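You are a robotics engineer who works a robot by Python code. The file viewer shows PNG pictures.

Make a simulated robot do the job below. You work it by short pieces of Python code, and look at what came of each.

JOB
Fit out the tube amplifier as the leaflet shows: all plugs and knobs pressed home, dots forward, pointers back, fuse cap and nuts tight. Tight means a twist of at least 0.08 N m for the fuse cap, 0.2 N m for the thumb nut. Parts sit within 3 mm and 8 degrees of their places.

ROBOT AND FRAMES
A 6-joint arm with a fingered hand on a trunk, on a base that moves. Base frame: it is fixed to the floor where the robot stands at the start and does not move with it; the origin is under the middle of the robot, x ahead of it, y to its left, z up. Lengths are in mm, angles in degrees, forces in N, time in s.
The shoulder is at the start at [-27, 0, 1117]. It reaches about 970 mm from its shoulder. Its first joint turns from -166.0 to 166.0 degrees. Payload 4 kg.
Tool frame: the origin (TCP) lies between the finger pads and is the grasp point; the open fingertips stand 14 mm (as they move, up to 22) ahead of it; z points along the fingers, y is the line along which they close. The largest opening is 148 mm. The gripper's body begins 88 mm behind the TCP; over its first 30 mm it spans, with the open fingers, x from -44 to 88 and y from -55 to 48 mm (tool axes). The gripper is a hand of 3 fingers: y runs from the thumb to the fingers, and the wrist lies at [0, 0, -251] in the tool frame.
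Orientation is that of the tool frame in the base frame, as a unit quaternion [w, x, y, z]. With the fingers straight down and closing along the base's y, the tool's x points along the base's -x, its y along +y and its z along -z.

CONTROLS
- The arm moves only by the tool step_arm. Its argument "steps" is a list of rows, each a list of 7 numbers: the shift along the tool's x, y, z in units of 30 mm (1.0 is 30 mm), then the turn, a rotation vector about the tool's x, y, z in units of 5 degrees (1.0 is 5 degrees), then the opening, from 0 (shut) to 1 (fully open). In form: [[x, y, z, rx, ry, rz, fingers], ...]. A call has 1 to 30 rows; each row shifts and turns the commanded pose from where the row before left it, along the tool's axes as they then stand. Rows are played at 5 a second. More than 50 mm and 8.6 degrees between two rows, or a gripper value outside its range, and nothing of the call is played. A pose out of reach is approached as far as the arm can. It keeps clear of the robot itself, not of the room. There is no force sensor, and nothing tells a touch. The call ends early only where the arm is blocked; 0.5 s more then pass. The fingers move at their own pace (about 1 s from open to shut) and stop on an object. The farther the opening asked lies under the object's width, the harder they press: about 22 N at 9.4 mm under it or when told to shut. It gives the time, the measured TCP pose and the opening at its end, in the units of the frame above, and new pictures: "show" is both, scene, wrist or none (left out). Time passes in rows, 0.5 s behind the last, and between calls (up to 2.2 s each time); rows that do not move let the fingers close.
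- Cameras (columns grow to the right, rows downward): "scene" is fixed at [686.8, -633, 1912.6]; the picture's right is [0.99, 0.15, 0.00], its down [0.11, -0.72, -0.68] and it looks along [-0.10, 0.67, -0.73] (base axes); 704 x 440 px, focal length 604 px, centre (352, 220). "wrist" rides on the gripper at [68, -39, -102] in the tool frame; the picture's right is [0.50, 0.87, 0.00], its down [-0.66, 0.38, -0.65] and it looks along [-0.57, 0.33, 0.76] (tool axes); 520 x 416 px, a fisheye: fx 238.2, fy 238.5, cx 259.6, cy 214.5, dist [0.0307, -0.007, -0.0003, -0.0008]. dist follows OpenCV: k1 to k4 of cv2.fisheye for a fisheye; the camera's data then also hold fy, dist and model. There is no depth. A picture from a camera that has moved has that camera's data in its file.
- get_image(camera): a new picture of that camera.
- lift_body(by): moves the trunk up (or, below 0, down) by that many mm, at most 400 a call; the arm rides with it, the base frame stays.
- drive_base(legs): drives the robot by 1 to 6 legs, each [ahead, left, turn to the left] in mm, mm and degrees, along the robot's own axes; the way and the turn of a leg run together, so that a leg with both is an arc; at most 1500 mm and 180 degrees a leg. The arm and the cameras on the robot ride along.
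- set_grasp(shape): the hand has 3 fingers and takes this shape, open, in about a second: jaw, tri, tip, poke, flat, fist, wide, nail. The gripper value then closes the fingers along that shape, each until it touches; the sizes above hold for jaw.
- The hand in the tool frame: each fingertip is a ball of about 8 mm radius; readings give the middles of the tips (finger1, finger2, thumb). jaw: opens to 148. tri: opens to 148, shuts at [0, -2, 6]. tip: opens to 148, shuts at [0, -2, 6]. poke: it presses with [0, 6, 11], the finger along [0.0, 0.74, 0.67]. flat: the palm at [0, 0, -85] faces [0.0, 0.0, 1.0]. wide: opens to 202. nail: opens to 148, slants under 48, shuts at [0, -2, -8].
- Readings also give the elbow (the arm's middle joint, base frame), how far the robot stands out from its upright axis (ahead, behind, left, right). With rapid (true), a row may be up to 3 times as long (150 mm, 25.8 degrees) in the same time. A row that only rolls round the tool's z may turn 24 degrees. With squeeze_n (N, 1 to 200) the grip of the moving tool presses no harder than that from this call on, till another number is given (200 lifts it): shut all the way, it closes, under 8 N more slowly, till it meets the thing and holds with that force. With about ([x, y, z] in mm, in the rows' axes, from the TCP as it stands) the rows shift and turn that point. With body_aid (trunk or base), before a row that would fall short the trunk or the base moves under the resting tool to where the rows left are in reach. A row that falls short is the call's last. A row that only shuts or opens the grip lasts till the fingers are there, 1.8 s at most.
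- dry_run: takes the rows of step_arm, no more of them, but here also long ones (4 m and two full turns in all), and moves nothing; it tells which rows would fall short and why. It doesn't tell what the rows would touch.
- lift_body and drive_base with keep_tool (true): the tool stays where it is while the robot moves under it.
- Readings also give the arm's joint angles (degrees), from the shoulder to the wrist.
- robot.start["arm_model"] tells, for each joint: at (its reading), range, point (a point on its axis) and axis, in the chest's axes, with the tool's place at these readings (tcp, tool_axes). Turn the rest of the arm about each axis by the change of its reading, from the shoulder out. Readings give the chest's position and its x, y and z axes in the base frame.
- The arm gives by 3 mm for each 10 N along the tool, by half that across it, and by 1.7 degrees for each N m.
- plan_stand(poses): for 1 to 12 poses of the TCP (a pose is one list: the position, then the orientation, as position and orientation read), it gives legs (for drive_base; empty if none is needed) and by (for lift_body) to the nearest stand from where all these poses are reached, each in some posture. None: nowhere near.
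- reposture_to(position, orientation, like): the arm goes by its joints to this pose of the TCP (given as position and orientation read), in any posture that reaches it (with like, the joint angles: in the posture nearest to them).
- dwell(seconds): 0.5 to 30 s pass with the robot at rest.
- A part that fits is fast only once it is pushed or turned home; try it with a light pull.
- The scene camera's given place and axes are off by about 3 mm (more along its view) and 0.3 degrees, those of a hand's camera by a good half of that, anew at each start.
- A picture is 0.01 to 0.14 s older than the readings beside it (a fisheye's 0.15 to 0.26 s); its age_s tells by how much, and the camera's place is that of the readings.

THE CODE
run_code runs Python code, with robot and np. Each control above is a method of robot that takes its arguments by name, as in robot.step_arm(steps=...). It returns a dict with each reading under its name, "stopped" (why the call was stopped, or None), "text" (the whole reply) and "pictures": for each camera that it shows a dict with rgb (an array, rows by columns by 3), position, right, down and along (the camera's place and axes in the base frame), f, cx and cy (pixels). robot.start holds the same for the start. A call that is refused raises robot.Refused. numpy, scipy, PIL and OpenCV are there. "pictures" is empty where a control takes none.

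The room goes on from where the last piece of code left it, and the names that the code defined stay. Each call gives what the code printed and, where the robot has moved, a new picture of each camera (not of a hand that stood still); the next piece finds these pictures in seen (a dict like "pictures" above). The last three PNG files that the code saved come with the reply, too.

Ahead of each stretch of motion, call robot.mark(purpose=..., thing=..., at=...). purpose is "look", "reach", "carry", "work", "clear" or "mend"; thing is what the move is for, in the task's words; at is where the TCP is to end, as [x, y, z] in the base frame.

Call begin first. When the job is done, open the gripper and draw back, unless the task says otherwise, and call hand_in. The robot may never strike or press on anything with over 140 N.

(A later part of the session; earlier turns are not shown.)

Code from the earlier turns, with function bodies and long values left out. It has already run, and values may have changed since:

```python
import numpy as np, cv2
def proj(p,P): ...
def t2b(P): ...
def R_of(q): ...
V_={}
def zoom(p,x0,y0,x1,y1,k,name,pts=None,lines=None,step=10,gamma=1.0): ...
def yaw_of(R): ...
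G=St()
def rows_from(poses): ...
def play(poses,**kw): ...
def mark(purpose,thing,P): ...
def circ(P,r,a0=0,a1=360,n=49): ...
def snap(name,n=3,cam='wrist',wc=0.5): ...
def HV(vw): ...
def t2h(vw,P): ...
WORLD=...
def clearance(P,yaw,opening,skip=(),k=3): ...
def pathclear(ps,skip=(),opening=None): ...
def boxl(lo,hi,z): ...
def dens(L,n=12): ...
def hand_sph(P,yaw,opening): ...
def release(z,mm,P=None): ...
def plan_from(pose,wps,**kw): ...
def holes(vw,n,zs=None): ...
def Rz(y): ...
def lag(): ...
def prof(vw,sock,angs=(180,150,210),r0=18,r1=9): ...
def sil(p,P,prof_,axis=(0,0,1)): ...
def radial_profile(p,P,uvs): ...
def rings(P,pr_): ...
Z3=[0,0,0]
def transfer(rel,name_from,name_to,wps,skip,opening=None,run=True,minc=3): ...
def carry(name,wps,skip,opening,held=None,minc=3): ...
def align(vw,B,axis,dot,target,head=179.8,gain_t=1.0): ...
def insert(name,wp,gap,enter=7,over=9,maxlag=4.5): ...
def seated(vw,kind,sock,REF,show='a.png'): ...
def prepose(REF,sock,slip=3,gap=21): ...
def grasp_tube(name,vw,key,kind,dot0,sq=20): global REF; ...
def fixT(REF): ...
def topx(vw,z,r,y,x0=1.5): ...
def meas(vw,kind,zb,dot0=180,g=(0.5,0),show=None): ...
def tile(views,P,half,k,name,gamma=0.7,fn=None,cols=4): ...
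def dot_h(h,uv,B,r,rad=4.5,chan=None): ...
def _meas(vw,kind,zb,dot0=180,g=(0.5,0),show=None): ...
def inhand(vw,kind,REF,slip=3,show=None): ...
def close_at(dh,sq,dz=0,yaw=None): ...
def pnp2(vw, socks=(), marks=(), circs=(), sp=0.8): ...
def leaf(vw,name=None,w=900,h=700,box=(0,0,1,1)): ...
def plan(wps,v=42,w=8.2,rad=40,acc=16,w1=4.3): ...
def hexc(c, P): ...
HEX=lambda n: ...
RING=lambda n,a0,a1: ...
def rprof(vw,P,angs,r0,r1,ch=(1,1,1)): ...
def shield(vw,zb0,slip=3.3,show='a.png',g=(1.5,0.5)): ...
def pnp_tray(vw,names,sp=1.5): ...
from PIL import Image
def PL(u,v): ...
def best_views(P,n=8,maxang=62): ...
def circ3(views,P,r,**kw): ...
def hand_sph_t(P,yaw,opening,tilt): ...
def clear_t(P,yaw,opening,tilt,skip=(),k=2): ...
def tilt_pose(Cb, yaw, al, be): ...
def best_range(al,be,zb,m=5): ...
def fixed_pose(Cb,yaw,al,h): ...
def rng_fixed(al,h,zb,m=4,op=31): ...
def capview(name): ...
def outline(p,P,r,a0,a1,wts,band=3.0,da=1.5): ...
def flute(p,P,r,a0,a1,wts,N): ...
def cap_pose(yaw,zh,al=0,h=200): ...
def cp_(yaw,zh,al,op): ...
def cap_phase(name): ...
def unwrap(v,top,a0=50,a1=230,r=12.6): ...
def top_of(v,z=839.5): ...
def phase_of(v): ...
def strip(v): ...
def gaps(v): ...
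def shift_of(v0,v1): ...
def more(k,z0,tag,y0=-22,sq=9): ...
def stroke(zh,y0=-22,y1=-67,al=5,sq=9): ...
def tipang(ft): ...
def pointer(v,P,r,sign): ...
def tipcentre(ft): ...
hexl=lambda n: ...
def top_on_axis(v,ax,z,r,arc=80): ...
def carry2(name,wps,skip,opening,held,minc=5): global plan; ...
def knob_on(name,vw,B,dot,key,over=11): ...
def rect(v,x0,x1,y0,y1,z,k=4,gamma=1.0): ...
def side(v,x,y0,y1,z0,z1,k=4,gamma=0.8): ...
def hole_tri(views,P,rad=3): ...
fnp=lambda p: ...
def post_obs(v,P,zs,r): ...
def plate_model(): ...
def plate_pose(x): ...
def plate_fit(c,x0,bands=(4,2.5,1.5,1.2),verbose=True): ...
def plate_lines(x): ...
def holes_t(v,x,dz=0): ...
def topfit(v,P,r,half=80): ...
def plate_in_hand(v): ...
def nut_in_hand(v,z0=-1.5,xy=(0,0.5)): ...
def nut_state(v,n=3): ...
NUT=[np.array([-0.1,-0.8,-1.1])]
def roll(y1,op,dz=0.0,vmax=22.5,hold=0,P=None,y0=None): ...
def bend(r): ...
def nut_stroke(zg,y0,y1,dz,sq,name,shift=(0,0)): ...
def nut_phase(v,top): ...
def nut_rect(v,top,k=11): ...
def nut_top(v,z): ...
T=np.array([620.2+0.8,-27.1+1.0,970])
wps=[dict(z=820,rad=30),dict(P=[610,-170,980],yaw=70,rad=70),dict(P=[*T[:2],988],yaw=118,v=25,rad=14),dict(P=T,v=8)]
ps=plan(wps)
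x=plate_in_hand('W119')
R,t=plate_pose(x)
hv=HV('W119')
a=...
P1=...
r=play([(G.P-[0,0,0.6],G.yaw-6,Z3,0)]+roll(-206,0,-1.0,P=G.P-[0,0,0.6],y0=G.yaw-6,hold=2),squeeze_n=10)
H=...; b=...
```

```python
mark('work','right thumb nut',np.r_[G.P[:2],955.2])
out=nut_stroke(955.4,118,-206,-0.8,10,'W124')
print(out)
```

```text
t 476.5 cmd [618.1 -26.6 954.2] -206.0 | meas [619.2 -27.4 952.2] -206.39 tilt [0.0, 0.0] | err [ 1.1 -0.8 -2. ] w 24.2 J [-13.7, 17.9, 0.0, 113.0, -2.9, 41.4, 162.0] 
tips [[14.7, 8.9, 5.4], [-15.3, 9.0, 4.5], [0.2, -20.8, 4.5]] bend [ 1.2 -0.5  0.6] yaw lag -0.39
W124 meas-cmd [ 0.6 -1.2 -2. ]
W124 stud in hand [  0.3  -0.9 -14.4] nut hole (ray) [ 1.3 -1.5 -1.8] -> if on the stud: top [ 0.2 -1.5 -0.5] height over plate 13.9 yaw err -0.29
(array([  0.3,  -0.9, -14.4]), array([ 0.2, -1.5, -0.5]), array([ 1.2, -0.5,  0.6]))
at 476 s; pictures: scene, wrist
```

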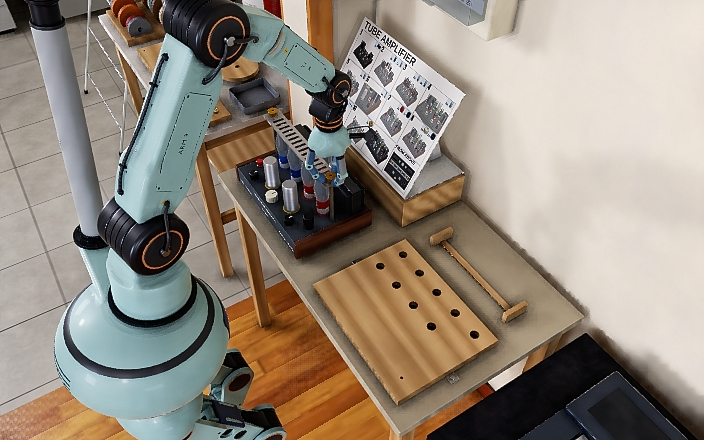

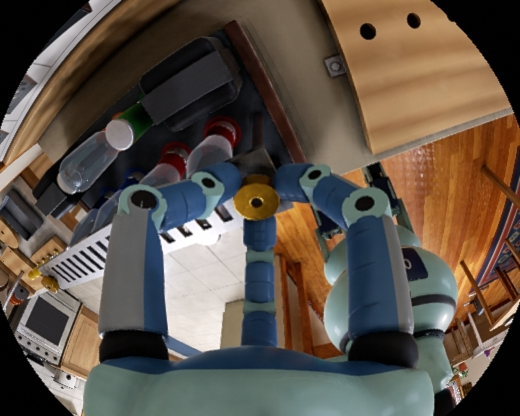

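```python
mark('work','right thumb nut',np.r_[G.P[:2],955.2])
import io,contextlib
Pg=np.r_[G.P[:2],955.5]
ps=[(G.P+[0,0,0.6],G.yaw,Z3,36/148)]*2+[(Pg,G.yaw+6,Z3,36/148)]+roll(118,36,0,P=Pg,y0=G.yaw+6,vmax=23.5)+[(Pg-[0,0,0.2],118,Z3,36/148),(Pg-[0,0,0.2],118,Z3,0.0)]
r=play(ps,squeeze_n=14);print(r['fingertips'],bend(r))
H,top=nut_state('W125')
for k in range(6):
    r=play(roll(G.yaw-54,0,-0.1,hold=0))
    b=bend(r);print('tips',r['fingertips'],'bend',b,'yaw lag %.2f'%(G.ym-G.yaw))
    if min(b[:2])<-6: break
H,top=nut_state('W126')
```

```text
t 482.4 cmd [618.1 -26.6 955.3] 118.0 | meas [619.7 -27.3 953.6] 117.56 tilt [-0.11, -0.05] | err [ 1.7 -0.7 -1.7] w 20.5 J [-13.8, 17.8, 0.0, 112.9, -3.0, 41.5, -161.8] 
[[14.4, 8.4, 5.7], [-16.2, 9.6, 5.6], [0.2, -18.1, 6.6]] [ 0.3 -0.7  0.6]
W125 meas-cmd [ 1.5 -1.2 -1.2]
W125 stud in hand [ -0.2  -0.5 -14.6] nut hole (ray) [ 1.3 -1.3 -1.8] -> if on the stud: top [-0.2 -1.3  0.1] height over plate 14.7 yaw err -0.44
t 483.9 cmd [618.1 -26.6 955.2] 64.0 | meas [619.9 -26.9 953.7] 63.62 tilt [0.23, -0.01] | err [ 1.8 -0.3 -1.5] w 20.3 J [-13.6, 17.8, 0.0, 113.0, -2.5, 41.5, -108.5] 
tips [[14.4, 8.4, 5.7], [-16.2, 9.6, 5.6], [0.2, -18.1, 6.6]] bend [ 0.3 -0.7  0.6] yaw lag -0.38
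t 485.0 cmd [618.1 -26.6 955.1] 10.0 | meas [620.2 -26.5 953.3] 9.63 tilt [0.04, -0.16] | err [ 2.1  0.2 -1.8] w 20.6 J [-13.8, 17.7, 0.0, 113.1, -2.8, 41.2, -54.0] 
tips [[15.2, 7.2, 5.8], [-16.2, 9.6, 5.6], [0.2, -18.1, 6.6]] bend [-4.7 -0.7  0.6] yaw lag -0.37
t 486.3 cmd [618.1 -26.6 955. ] -44.0 | meas [620.7 -26.1 953.6] -44.71 tilt [0.12, -0.19] | err [ 2.6  0.5 -1.4] w 20.6 J [-13.8, 17.8, 0.0, 113.0, -2.8, 41.2, 0.1] 
tips [[15.4, 7.1, 5.7], [-15.4, 9.2, 5.8], [0.2, -18.1, 6.6]] bend [-5.2 -0.9  0.6] yaw lag -0.71
t 487.5 cmd [618.1 -26.6 954.9] -98.0 | meas [620.8 -26.5 953.5] -98.42 tilt [0.12, -0.1] | err [ 2.7  0.1 -1.4] w 20.7 J [-13.8, 17.8, 0.0, 113.0, -2.9, 41.3, 54.1] 
tips [[16.2, 7.8, 6.2], [-15.4, 9.2, 5.8], [0.2, -18.1, 6.6]] bend [-4.3 -0.9  0.6] yaw lag -0.42
t 488.7 cmd [618.1 -26.6 954.8] -152.0 | meas [620.4 -26.5 953. ] -151.69 tilt [-0.07, 0.15] | err [ 2.3  0.1 -1.8] w 20.1 J [-13.8, 18.0, 0.0, 112.7, -2.9, 41.8, 107.4] 
tips [[17.6, 4.1, 5.0], [-13.7, 10.4, 5.7], [0.2, -18.1, 6.6]] bend [-16.9  -7.2   0.6] yaw lag 0.31
W126 meas-cmd [ 0.9 -0.5 -1.3]
W126 stud in hand [  0.6  -0.5 -15.6] nut hole (ray) [ 0.1 -0.6 -1.8] -> if on the stud: top [ 0.6 -0.6 -2.5] height over plate 13.1 yaw err 0.78
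at 489 s; pictures: scene, wrist
```

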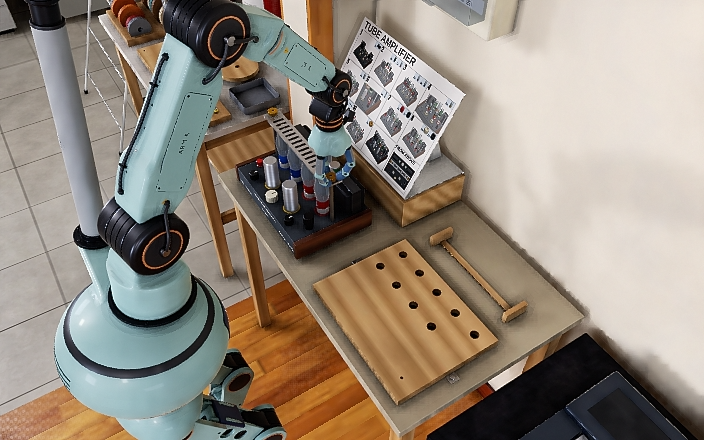

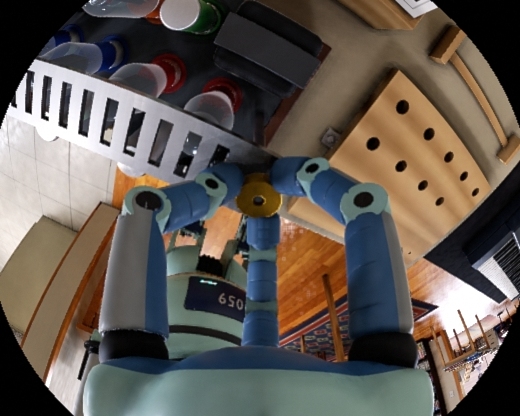

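```python
r=play(roll(G.yaw-14,0,0,vmax=7,hold=1))
b=bend(r);print('tips',r['fingertips'],'bend',b,'yaw lag %.2f'%(G.ym-G.yaw))
H,top=nut_state('W127')
```

```text
t 490.0 cmd [618.1 -26.6 954.8] -166.0 | meas [621.6 -23.2 953.8] -166.39 tilt [-0.11, -0.2] | err [ 3.6  3.4 -1. ] w 18.5 J [-14.2, 18.0, 0.0, 112.6, -3.2, 41.4, 122.5] 
tips [[16.8, 6.5, 4.5], [-15.9, -4.9, 3.7], [0.5, -14.9, 5.3]] bend [-8.8 47.1  1.9] yaw lag -0.39
W127 meas-cmd [ 3.   3.3 -2.2]
W127 stud in hand [  3.4   2.7 -15.6] nut hole (ray) [ 1.6  1.1 -1.8] -> if on the stud: top [ 3.4  1.1 -4.2] height over plate 11.4 yaw err -0.12
at 490 s; pictures: scene, wrist
```

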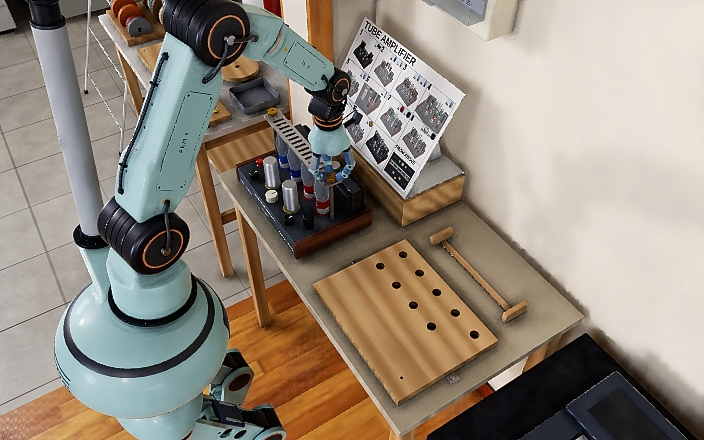

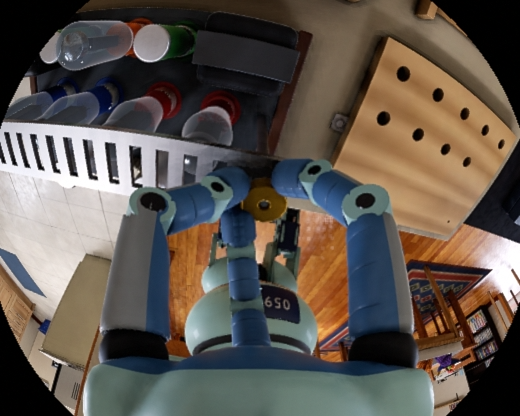

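```python
print([k for k in V_.keys()][-14:])
ims=[]
for v in ['W124_0','W125_0','W126_0','W127_0']:
    if v not in V_: v=v[:4]
    im=V_[v]['rgb'][140:280,190:330]
    im=cv2.resize(im,None,fx=4,fy=4,interpolation=cv2.INTER_CUBIC)
    ims.append((255*(im/255.)**0.7).astype(np.uint8))
Image.fromarray(np.vstack([np.hstack(ims[:2]),np.hstack(ims[2:])])).save('a.png')
for P,y,r in G.log[-40:]:
    try:
        print(round(r['time'],1) if 'time' in r else '',np.round(P,1),y,np.round(yaw_of_r(r)-y,2) if 'yaw_of_r' in globals() else '',bend(r))
    except Exception as e: print(e);break
```

```text
['W115', 'W116', 'W117', 'W118', 'W119', 'W120', 'W121', 'W122', 'W123_0', 'W123_1', 'W124', 'W125', 'W126', 'W127']
code202:7: RuntimeWarning: invalid value encountered in power
  ims.append((255*(im/255.)**0.7).astype(np.uint8))
code202:7: RuntimeWarning: invalid value encountered in cast
  ims.append((255*(im/255.)**0.7).astype(np.uint8))
369.2 [622.1 271.1 969.5] 148.0  [-2.3  1.7  0.6]
370.5 [622.4 269.1 961.5] 148.0  [-2.3  1.7  0.6]
371.3 [622.4 269.1 957.5] 148.0  [-1.3 -0.4  0.3]
372.0 [622.4 269.1 953.7] 148.0  [-1.3 -0.4  0.6]
375.8 [622.9 269.3 953.8] -176.0  [-0.5 -2.  -0.9]
376.7 [622.9 269.3 954.4] -176.0  [0.  0.8 1.6]
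381.3 [623.3 269.8 955.9] 148.0  [0.3 0.6 0.6]
385.8 [623.3 269.8 955.3] -176.0  [0.3 0.5 0. ]
390.6 [623.3 269.8 954.6] 148.0  [-1.3  1.2  0.7]
395.1 [623.3 269.8 954.2] -176.0  [-0.1  0.7  0. ]
399.8 [623.3 269.8 956. ] 148.0  [-3.  -1.6  0.6]
403.6 [623.3 269.8 954.9] -176.0  [-1.5  2.3  0. ]
409.3 [623.3 269.8 955.5] 148.0  [-0.3  3.9  0. ]
413.4 [623.3 269.8 954.7] -176.0  [ 37.4 -28.    2. ]
416.0 [623.3 269.8 955.7] -120.0  [ 1.2 -2.4  0.2]
418.9 [623.3 269.8 954.9] -160.0  [-19.3 -19.8   1.9]
420.4 [623.3 269.8 954.9] -174.0  [127.9  77.   -1.7]
423.1 [623.3 269.8 953.4] -110.0  [ 0.3 -0.7  1.7]
425.7 [623.3 269.8 952.8] -154.0  [ -1.7 -15.9   1.2]
427.1 [623.3 269.8 952.8] -170.0  [11.3 56.6 -0.7]
428.5 [623.3 269.8 954.3] -170.0  [ 0.2 -1.7  0.4]
434.2 [ 609.8 -371.   776.5] -10.0  [ 0.2 -0.3  0.4]
435.8 [ 614.3 -372.3  776.5] -10.0  [0.3 1.3 1.7]
441.1 [621.  -26.1 970. ] 118.0  [ 0.3 -0.4  1.7]
442.2 [618.2 -26.8 962. ] 118.0  [ 0.3 -0.4  1.7]
443.1 [618.1 -26.8 956.2] 118.0  [-2.7  2.7  1.7]
447.1 [618.1 -26.8 954.6] -206.0  [ 3.1  2.7 -2.1]
453.0 [618.2 -26.9 955.3] 118.0  [ 3.1 -2.2 -2.1]
456.7 [618.2 -26.9 954.2] -206.0  [ 1.8 -1.3 -2.1]
462.3 [618.1 -26.6 954.4] 118.0  [0.3 1.7 0.3]
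466.2 [618.1 -26.6 953.3] -206.0  [  5.5 -16.2   1.1]
472.3 [618.1 -26.6 955.2] 118.0  [1.2 0.3 2.3]
476.5 [618.1 -26.6 954.2] -206.0  [ 1.2 -0.5  0.6]
482.4 [618.1 -26.6 955.3] 118.0  [ 0.3 -0.7  0.6]
483.9 [618.1 -26.6 955.2] 64.0  [ 0.3 -0.7  0.6]
485.0 [618.1 -26.6 955.1] 10.0  [-4.7 -0.7  0.6]
486.3 [618.1 -26.6 955. ] -44.0  [-5.2 -0.9  0.6]
487.5 [618.1 -26.6 954.9] -98.0  [-4.3 -0.9  0.6]
488.7 [618.1 -26.6 954.8] -152.0  [-16.9  -7.2   0.6]
490.0 [618.1 -26.6 954.8] -166.0  [-8.8 47.1  1.9]
at 490 s; pictures: a.png
```

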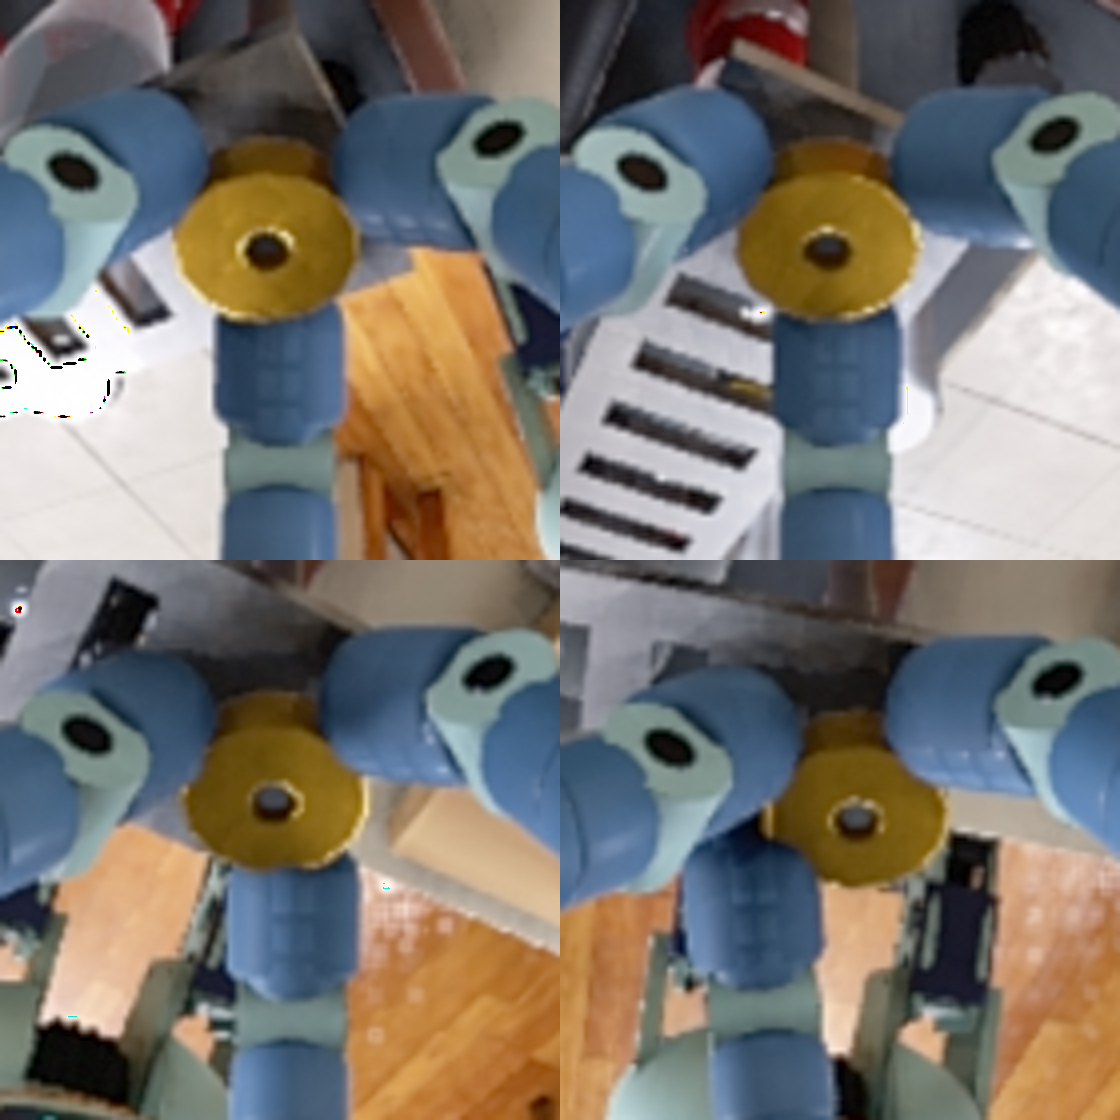

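```python
mark('work','right thumb nut',np.r_[G.P[:2],954.6])
Pg=np.r_[G.P[:2],954.6]
ps=[(G.P+[0,0,0.4],G.yaw,Z3,36/148)]*2+roll(-130,36,0,P=Pg,y0=G.yaw,vmax=20)+[(Pg,-130,Z3,36/148),(Pg,-130,Z3,0.0),(Pg,-130,Z3,0.0)]
r=play(ps,squeeze_n=14);print(r['fingertips'],bend(r),'yaw lag %.2f'%(G.ym-G.yaw))
H,top=nut_state('W128')
r=play(roll(-154,0,0,vmax=8,hold=2))
b=bend(r);print('tips',r['fingertips'],'bend',b,'yaw lag %.2f'%(G.ym-G.yaw))
H,top=nut_state('W129')
```

```text
t 493.3 cmd [618.1 -26.6 954.6] -130.0 | meas [619.4 -27.8 952.9] -130.43 tilt [-0.09, 0.13] | err [ 1.3 -1.2 -1.7] w 21.4 J [-13.8, 17.8, 0.0, 113.1, -2.7, 41.4, 85.8] 
[[16.9, 11.0, 6.3], [-15.5, 9.1, 5.4], [-0.6, -18.8, 5.4]] [ 3.1 -0.4 -1.8] yaw lag -0.43
W128 meas-cmd [ 1.2 -0.9 -1.3]
W128 stud in hand [ -0.3   0.4 -15.6] nut hole (ray) [-0.6  0.7 -1.8] -> if on the stud: top [-0.3  0.7 -2.3] height over plate 13.4 yaw err -0.21
t 494.8 cmd [618.1 -26.6 954.6] -154.0 | meas [619.4 -27.1 953. ] -154.01 tilt [0.03, 0.36] | err [ 1.4 -0.5 -1.6] w 20.5 J [-13.8, 17.9, 0.0, 112.8, -2.7, 41.8, 109.4] 
tips [[19.4, 5.5, 4.7], [-12.0, 12.4, 4.9], [-0.6, -18.8, 5.4]] bend [-14.2 -15.9  -1.8] yaw lag -0.01
W129 meas-cmd [ 0.8 -1.  -1.6]
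W129 stud in hand [ -0.2   0.9 -15.1] nut hole (ray) [-0.8  0.8 -1.8] -> if on the stud: top [-0.2  0.8 -2.6] height over plate 12.6 yaw err 0.34
at 495 s; pictures: scene, wrist
```

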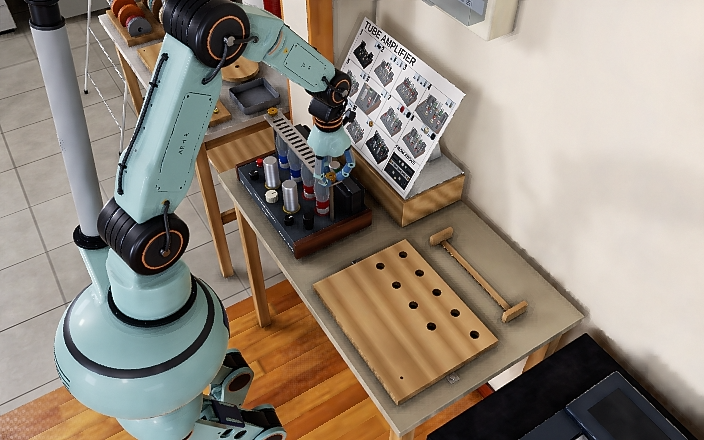

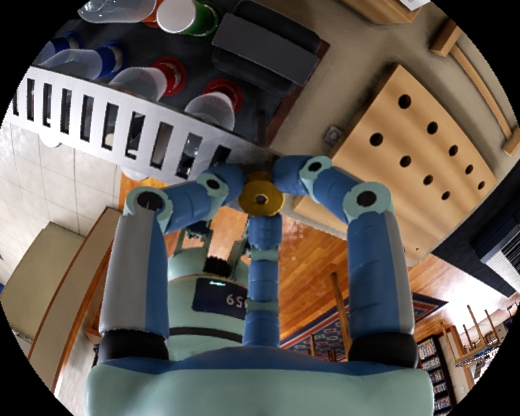

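```python
r=play(roll(-160,0,0,vmax=8,hold=2))
b=bend(r);print('tips',r['fingertips'],'bend',b,'yaw lag %.2f'%(G.ym-G.yaw))
H,top=nut_state('W130')
ims=[]
for v in ['W128','W129','W130']:
    ims.append(nut_rect(v,nut_top(v,-1.8)))
Image.fromarray(np.hstack(ims)).save('a.png')
```

```text
t 495.6 cmd [618.1 -26.6 954.6] -160.0 | meas [620.2 -26.6 952.2] -159.67 tilt [0.05, -0.15] | err [ 2.1  0.  -2.4] w 20.6 J [-13.8, 17.7, 0.0, 113.1, -2.8, 41.3, 115.2] 
tips [[17.6, 7.5, 4.6], [-13.4, 11.6, 4.7], [-0.6, -18.8, 5.4]] bend [ -6.9 -10.9  -1.8] yaw lag 0.33
W130 meas-cmd [ 0.8 -0.5 -1.9]
W130 stud in hand [ -0.2   0.7 -15.4] nut hole (ray) [-0.6  0.5 -1.8] -> if on the stud: top [-0.2  0.5 -2.3] height over plate 13.1 yaw err 0.38
at 496 s; pictures: scene, wrist, a.png
```

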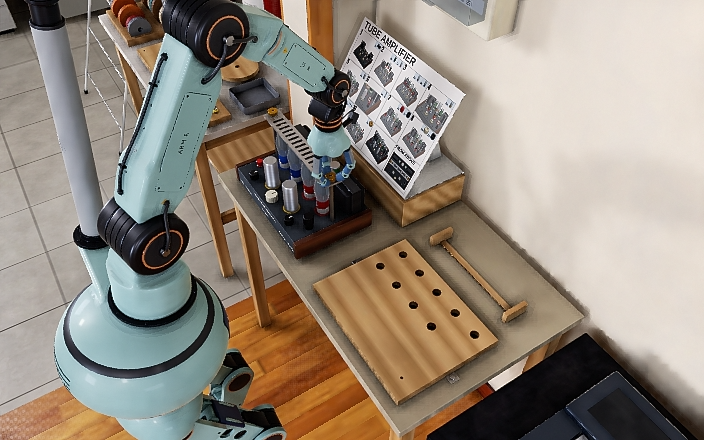

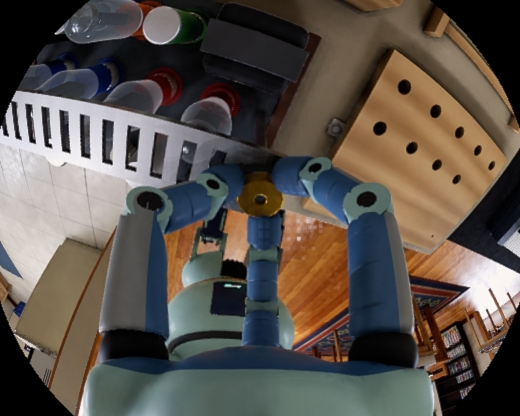

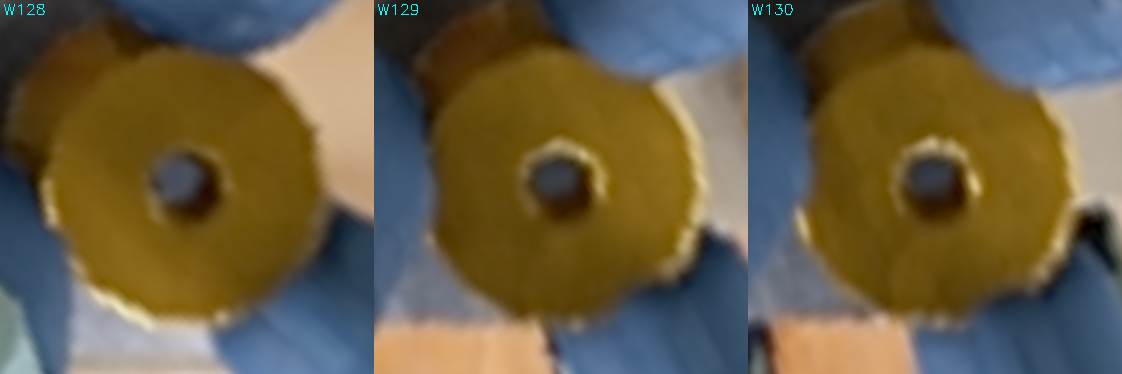

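```python
for P,y,r in G.log[-46:]:
    ym=yaw_of(R_of(r['orientation']));d=(ym-y+180)%360-180
    print(round(r['time'],1),np.round(P,1),y,'lag %.2f'%d,'J7 %.1f'%r['joint angles'][6],'J7+yaw %.1f'%(r['joint angles'][6]+y),bend(r),'w',r['width'])
print([k for k in V_.keys()][-34:])
```

```text
357.8 [630.6 121.4 942. ] -60.35 lag 0.22 J7 33.2 J7+yaw -27.1 [ 0.2 -0.5 -0.6] w 82.5
362.9 [ 609.4 -330.4  777. ] 74.0 lag 0.12 J7 -166.1 J7+yaw -92.1 [ 1.7 -3.   0.8] w 37.1
364.1 [ 607.4 -329.2  775.8] 74.0 lag 0.12 J7 -166.2 J7+yaw -92.2 [-2.3  1.7  0.6] w 21.6
369.2 [622.1 271.1 969.5] 148.0 lag 0.17 J7 -162.1 J7+yaw -14.1 [-2.3  1.7  0.6] w 21.6
370.5 [622.4 269.1 961.5] 148.0 lag 0.17 J7 -162.2 J7+yaw -14.2 [-2.3  1.7  0.6] w 21.6
371.3 [622.4 269.1 957.5] 148.0 lag 0.17 J7 -162.1 J7+yaw -14.1 [-1.3 -0.4  0.3] w 21.6
372.0 [622.4 269.1 953.7] 148.0 lag 0.06 J7 -162.1 J7+yaw -14.1 [-1.3 -0.4  0.6] w 21.9
375.8 [622.9 269.3 953.8] -176.0 lag -0.04 J7 162.3 J7+yaw -13.7 [-0.5 -2.  -0.9] w 22.8
376.7 [622.9 269.3 954.4] -176.0 lag 0.30 J7 162.1 J7+yaw -13.9 [0.  0.8 1.6] w 37.6
381.3 [623.3 269.8 955.9] 148.0 lag 0.17 J7 -162.1 J7+yaw -14.1 [0.3 0.6 0.6] w 20.2
385.8 [623.3 269.8 955.3] -176.0 lag 0.19 J7 161.9 J7+yaw -14.1 [0.3 0.5 0. ] w 35.6
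390.6 [623.3 269.8 954.6] 148.0 lag 0.28 J7 -162.1 J7+yaw -14.1 [-1.3  1.2  0.7] w 21.7
395.1 [623.3 269.8 954.2] -176.0 lag 0.42 J7 161.6 J7+yaw -14.4 [-0.1  0.7  0. ] w 36.1
399.8 [623.3 269.8 956. ] 148.0 lag 0.05 J7 -161.9 J7+yaw -13.9 [-3.  -1.6  0.6] w 21.2
403.6 [623.3 269.8 954.9] -176.0 lag 0.07 J7 162.5 J7+yaw -13.5 [-1.5  2.3  0. ] w 21.5
409.3 [623.3 269.8 955.5] 148.0 lag -0.19 J7 -161.8 J7+yaw -13.8 [-0.3  3.9  0. ] w 21.1
413.4 [623.3 269.8 954.7] -176.0 lag 0.07 J7 162.1 J7+yaw -13.9 [ 37.4 -28.    2. ] w 19.7
416.0 [623.3 269.8 955.7] -120.0 lag -0.06 J7 106.2 J7+yaw -13.8 [ 1.2 -2.4  0.2] w 35.3
418.9 [623.3 269.8 954.9] -160.0 lag 0.48 J7 145.9 J7+yaw -14.1 [-19.3 -19.8   1.9] w 19.7
420.4 [623.3 269.8 954.9] -174.0 lag -0.08 J7 160.6 J7+yaw -13.4 [127.9  77.   -1.7] w 5.8
423.1 [623.3 269.8 953.4] -110.0 lag -0.02 J7 96.6 J7+yaw -13.4 [ 0.3 -0.7  1.7] w 36.0
425.7 [623.3 269.8 952.8] -154.0 lag 0.46 J7 139.6 J7+yaw -14.4 [ -1.7 -15.9   1.2] w 24.1
427.1 [623.3 269.8 952.8] -170.0 lag -0.23 J7 156.6 J7+yaw -13.4 [11.3 56.6 -0.7] w 22.2
428.5 [623.3 269.8 954.3] -170.0 lag -0.12 J7 156.4 J7+yaw -13.6 [ 0.2 -1.7  0.4] w 37.6
434.2 [ 609.8 -371.   776.5] -10.0 lag -0.07 J7 -87.1 J7+yaw -97.1 [ 0.2 -0.3  0.4] w 37.5
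435.8 [ 614.3 -372.3  776.5] -10.0 lag -0.18 J7 -86.6 J7+yaw -96.6 [0.3 1.3 1.7] w 21.1
441.1 [621.  -26.1 970. ] 118.0 lag 0.08 J7 -162.8 J7+yaw -44.8 [ 0.3 -0.4  1.7] w 21.1
442.2 [618.2 -26.8 962. ] 118.0 lag 0.08 J7 -162.8 J7+yaw -44.8 [ 0.3 -0.4  1.7] w 21.1
443.1 [618.1 -26.8 956.2] 118.0 lag 0.08 J7 -162.8 J7+yaw -44.8 [-2.7  2.7  1.7] w 21.9
447.1 [618.1 -26.8 954.6] -206.0 lag -0.16 J7 161.8 J7+yaw -44.2 [ 3.1  2.7 -2.1] w 21.9
453.0 [618.2 -26.9 955.3] 118.0 lag -0.03 J7 -162.9 J7+yaw -44.9 [ 3.1 -2.2 -2.1] w 21.6
456.7 [618.2 -26.9 954.2] -206.0 lag -0.39 J7 161.5 J7+yaw -44.5 [ 1.8 -1.3 -2.1] w 22.0
462.3 [618.1 -26.6 954.4] 118.0 lag -0.28 J7 -162.2 J7+yaw -44.2 [0.3 1.7 0.3] w 22.9
466.2 [618.1 -26.6 953.3] -206.0 lag -0.50 J7 162.2 J7+yaw -43.8 [  5.5 -16.2   1.1] w 21.4
472.3 [618.1 -26.6 955.2] 118.0 lag -0.54 J7 -162.0 J7+yaw -44.0 [1.2 0.3 2.3] w 24.3
476.5 [618.1 -26.6 954.2] -206.0 lag -0.39 J7 162.0 J7+yaw -44.0 [ 1.2 -0.5  0.6] w 24.2
482.4 [618.1 -26.6 955.3] 118.0 lag -0.44 J7 -161.8 J7+yaw -43.8 [ 0.3 -0.7  0.6] w 20.5
483.9 [618.1 -26.6 955.2] 64.0 lag -0.38 J7 -108.5 J7+yaw -44.5 [ 0.3 -0.7  0.6] w 20.3
485.0 [618.1 -26.6 955.1] 10.0 lag -0.37 J7 -54.0 J7+yaw -44.0 [-4.7 -0.7  0.6] w 20.6
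486.3 [618.1 -26.6 955. ] -44.0 lag -0.71 J7 0.1 J7+yaw -43.9 [-5.2 -0.9  0.6] w 20.6
487.5 [618.1 -26.6 954.9] -98.0 lag -0.42 J7 54.1 J7+yaw -43.9 [-4.3 -0.9  0.6] w 20.7
488.7 [618.1 -26.6 954.8] -152.0 lag 0.31 J7 107.4 J7+yaw -44.6 [-16.9  -7.2   0.6] w 20.1
490.0 [618.1 -26.6 954.8] -166.0 lag -0.39 J7 122.5 J7+yaw -43.5 [-8.8 47.1  1.9] w 18.5
493.3 [618.1 -26.6 954.6] -130.0 lag -0.43 J7 85.8 J7+yaw -44.2 [ 3.1 -0.4 -1.8] w 21.4
494.8 [618.1 -26.6 954.6] -154.0 lag -0.01 J7 109.4 J7+yaw -44.6 [-14.2 -15.9  -1.8] w 20.5
495.6 [618.1 -26.6 954.6] -160.0 lag 0.33 J7 115.2 J7+yaw -44.8 [ -6.9 -10.9  -1.8] w 20.6
['S99', 'W100', 'S100', 'W101', 'W102', 'W103', 'W104', 'W105', 'W106', 'W107', 'W108', 'W109', 'W110', 'W111', 'W112', 'W113', 'W114', 'W115', 'W116', 'W117', 'W118', 'W119', 'W120', 'W121', 'W122', 'W123_0', 'W123_1', 'W124', 'W125', 'W126', 'W127', 'W128', 'W129', 'W130']
at 496 s; pictures: none, as the robot has not moved
```

```python
Pe=np.array([545,-130,1075.])
mark('clear','right thumb nut',Pe)
P0=G.P.copy();y0=G.yaw
ps=[(P0+[0,0,0.3],y0,Z3,38/148)]*2
ps+=[(P0+[0,0,6],y0,Z3,38/148),(P0+[0,0,20],y0,Z3,38/148),(P0+[0,0,40],y0,Z3,50/148)]
A=P0+[0,0,40];B=P0+[0,0,105]
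n=8
for i in range(1,n+1):
    s=i/n;s=s*(1.45-0.45*s*s) if i<n else 1.0
    s=min(s,1.0)
    P=(1-s)**2*A+2*s*(1-s)*B+s*s*Pe
    ps.append((P,y0-25*s,Z3,min(1,(50+98*s*1.2)/148)))
ps+=[ps[-1]]*2
rows=rows_from(ps);print(np.round(rows,2))
d=robot.dry_run(steps=rows);print(d['text'][:400])
```

```text
[[ 0.   0.  -0.   0.   0.   0.   0.3]
 [ 0.   0.   0.   0.   0.   0.   0.3]
 [ 0.   0.  -0.2  0.   0.   0.   0.3]
 [ 0.   0.  -0.5  0.   0.   0.   0.3]
 [ 0.   0.  -0.7  0.   0.   0.   0.3]
 [-0.1  0.1 -0.7  0.   0.   0.9  0.5]
 [-0.1  0.4 -0.6  0.   0.   0.9  0.6]
 [-0.2  0.6 -0.5  0.   0.   0.8  0.8]
 [-0.2  0.7 -0.3  0.   0.   0.7  0.9]
 [-0.1  0.8 -0.2  0.   0.   0.6  1. ]
 [-0.1  0.7 -0.2  0.   0.   0.5  1. ]
 [-0.   0.6 -0.1  0.   0.   0.3  1. ]
 [-0.   0.3 -0.   0.   0.   0.2  1. ]
 [ 0.   0.   0.   0.   0.   0.   1. ]
 [ 0.   0.   0.   0.   0.   0.   1. ]]
every row is in reach
fingertips at the last pose, as now bent (base frame): [[515.0, 254.0, 1068.0], [485.0, 247.0, 1068.0], [495.0, 277.0, 1067.0]]
at 496 s; pictures: scene, wrist
```

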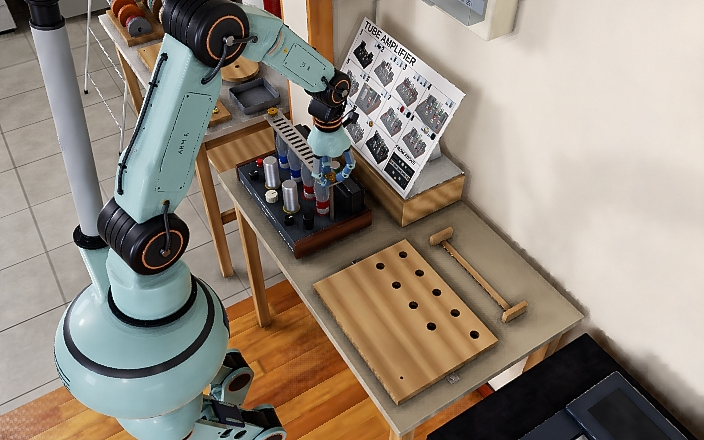

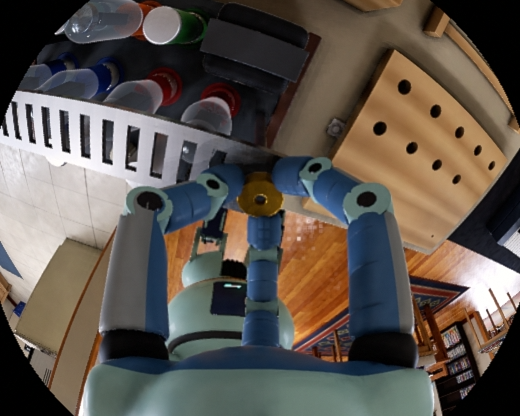

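```python
sc=seen['scene']
for P in [(545,-130,1075),(600,-40,1120),(590,-20,1130),(600,-60,1140),(600,-300,1050),(620,-27,950),(620,269,950),(480,-60,820),(720,-60,850)]:
    print(P,np.round(proj(sc,t2b(np.array(P,float)))))
```

```text
(545, -130, 1075) [326. 173.]
(600, -40, 1120) [326. 124.]
(590, -20, 1130) [317. 116.]
(600, -60, 1140) [331. 121.]
(600, -300, 1050) [395. 223.]
(620, -27, 950) [333. 176.]
(620, 269, 950) [275. 111.]
(480, -60, 820) [291. 246.]
(720, -60, 850) [375. 198.]
at 496 s; pictures: none, as the robot has not moved
```

```python
Pe=np.array([585,-75,1130.])
mark('clear','right thumb nut',Pe)
P0=G.P.copy();y0=G.yaw
ps=[(P0+[0,0,0.3],y0,Z3,38/148)]*2
ps+=[(P0+[0,0,6],y0,Z3,38/148),(P0+[0,0,20],y0,Z3,38/148),(P0+[0,0,40],y0,Z3,50/148)]
A=P0+[0,0,40];B=P0+[0,0,110]
n=7
for i in range(1,n+1):
    s=i/n;s=min(1.0,s*(1.4-0.4*s*s))
    P=(1-s)**2*A+2*s*(1-s)*B+s*s*Pe
    ps.append((P,y0,Z3,min(1,(50+98*s*1.2)/148)))
ps+=[ps[-1]]*2
d=robot.dry_run(steps=rows_from(ps));print(d['text'][:200])
if d['text'].startswith('every row'):
    r=play(ps)
    snap('W131',n=3);snap('S131',cam='scene',n=4)
    im=V_['S131']['rgb'][90:275,215:400].astype(np.float32)
    im=cv2.resize(im,None,fx=6,fy=6,interpolation=cv2.INTER_CUBIC).clip(0,255)
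    Image.fromarray((255*(im/255)**0.75).astype(np.uint8)).save('a.png')
    im=V_['W131']['rgb'][0:300,0:400].astype(np.float32)
    im=cv2.resize(im,None,fx=3.5,fy=3.5,interpolation=cv2.INTER_CUBIC).clip(0,255)
    Image.fromarray((255*(im/255)**0.75).astype(np.uint8)).save('b.png')
```

```text
every row is in reach
fingertips at the last pose, as now bent (base frame): [[511.0, 331.0, 1123.0], [486.0, 311.0, 1123.0], [482.0, 343.0, 1122.0]]
t 499.2 cmd [ 585.  -75. 1130.] -160.0 | meas [ 585.9  -74.7 1127.4] -160.14 tilt [0.0, 0.0] | err [ 0.9  0.3 -2.6] w 147.5 J [-8.8, -1.6, 0.0, 107.6, -1.4, 65.9, 109.2] 
W131 meas-cmd [-0.4  0.  -2. ]
at 499 s; pictures: scene, wrist, a.png, b.png
```

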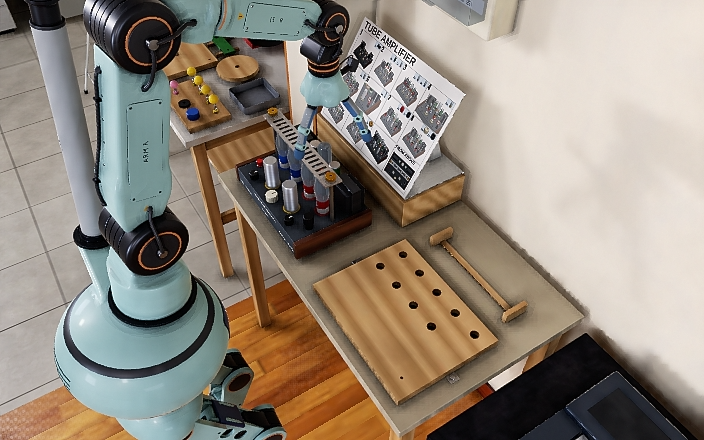

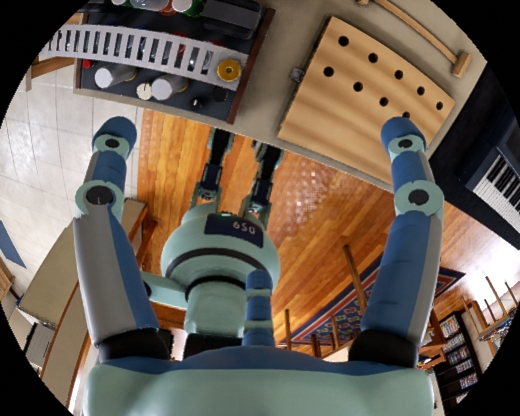

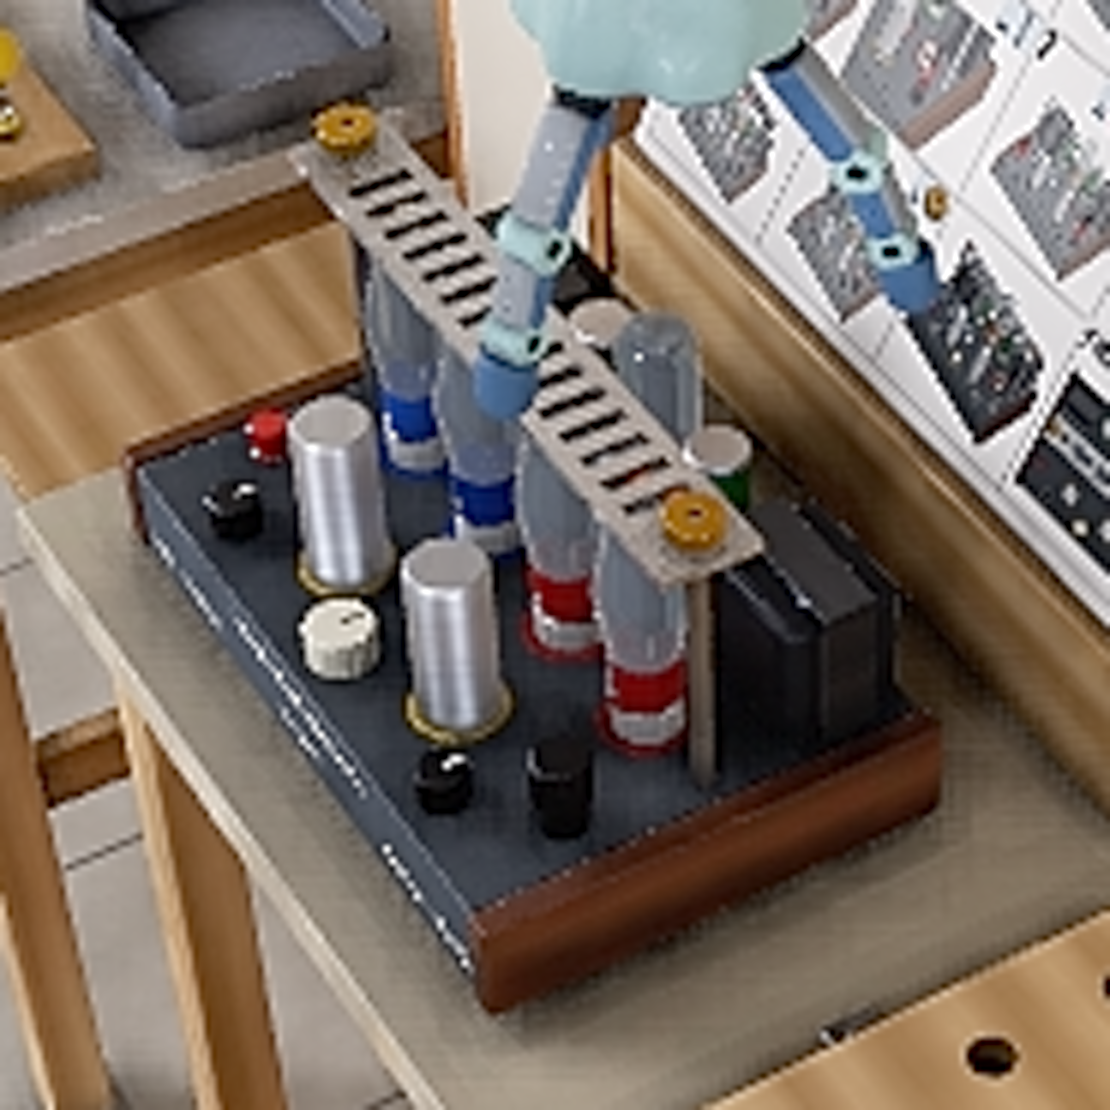

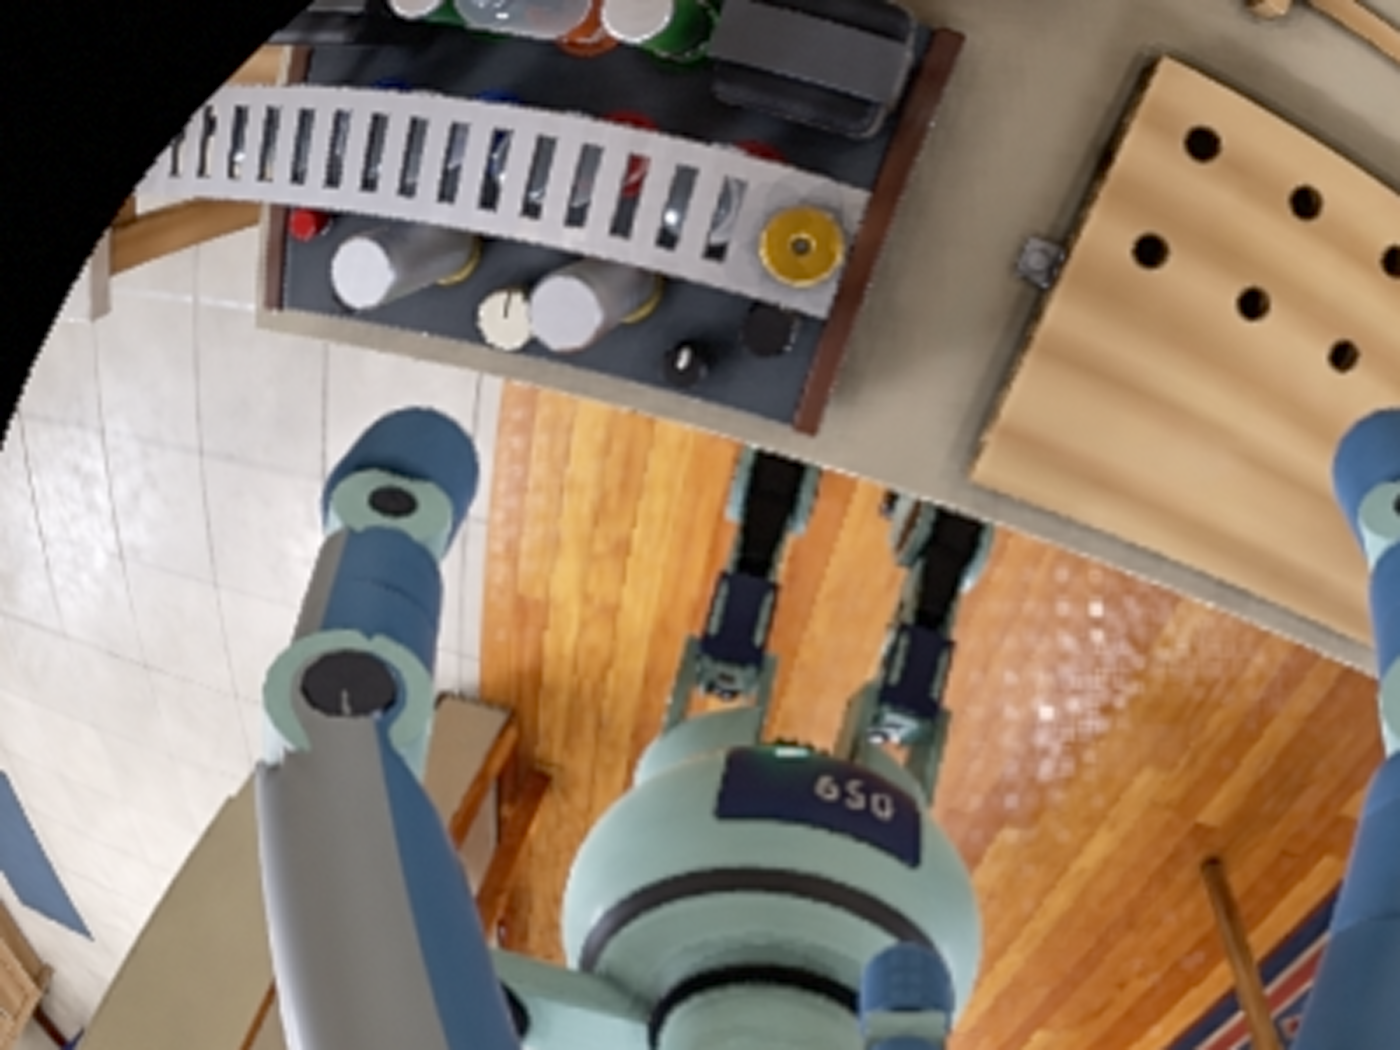

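```python
a=robot.start['pictures']['scene']['rgb'].astype(np.float32);b=V_['S131']['rgb'].astype(np.float32)
def cr(im): return cv2.resize(im[0:440,150:620],None,fx=2,fy=2,interpolation=cv2.INTER_CUBIC).clip(0,255).astype(np.uint8)
Image.fromarray(np.hstack([cr(a),cr(b)])).save('a.png')
# shifts of patches: amp side panel, amp corner, tray corners, rests, leaflet
ga=cv2.cvtColor(a,cv2.COLOR_RGB2GRAY);gb=cv2.cvtColor(b,cv2.COLOR_RGB2GRAY)
for nm,(x,y) in dict(amp_front=(297,252),amp_back=(368,215),amp_left=(240,172),tray_l=(316,286),tray_f=(397,402),tray_r=(495,341),clip=(453,379),leaflet=(455,95),box=(404,222),table=(582,316),bin=(254,95)).items():
    t=ga[y-8:y+9,x-8:x+9];s=gb[y-14:y+15,x-14:x+15]
    m=cv2.matchTemplate(s,t,cv2.TM_CCOEFF_NORMED);k=np.unravel_index(m.argmax(),m.shape);print(nm,(k[1]-6,k[0]-6),round(float(m.max()),2))
# leaflet, enlarged
im=cv2.resize(a[10:205,320:470],None,fx=6,fy=6,interpolation=cv2.INTER_CUBIC).clip(0,255).astype(np.uint8);Image.fromarray(im).save('b.png')
```

```text
amp_front (np.int64(0), np.int64(0)) 0.98
amp_back (np.int64(0), np.int64(0)) 0.96
amp_left (np.int64(0), np.int64(0)) 0.98
tray_l (np.int64(0), np.int64(0)) 0.9
tray_f (np.int64(0), np.int64(0)) 0.99
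tray_r (np.int64(0), np.int64(0)) 0.94
clip (np.int64(0), np.int64(0)) 1.0
leaflet (np.int64(0), np.int64(0)) 0.99
box (np.int64(3), np.int64(1)) 0.51
table (np.int64(0), np.int64(0)) 1.0
bin (np.int64(0), np.int64(0)) 0.99
at 499 s; pictures: a.png, b.png
```

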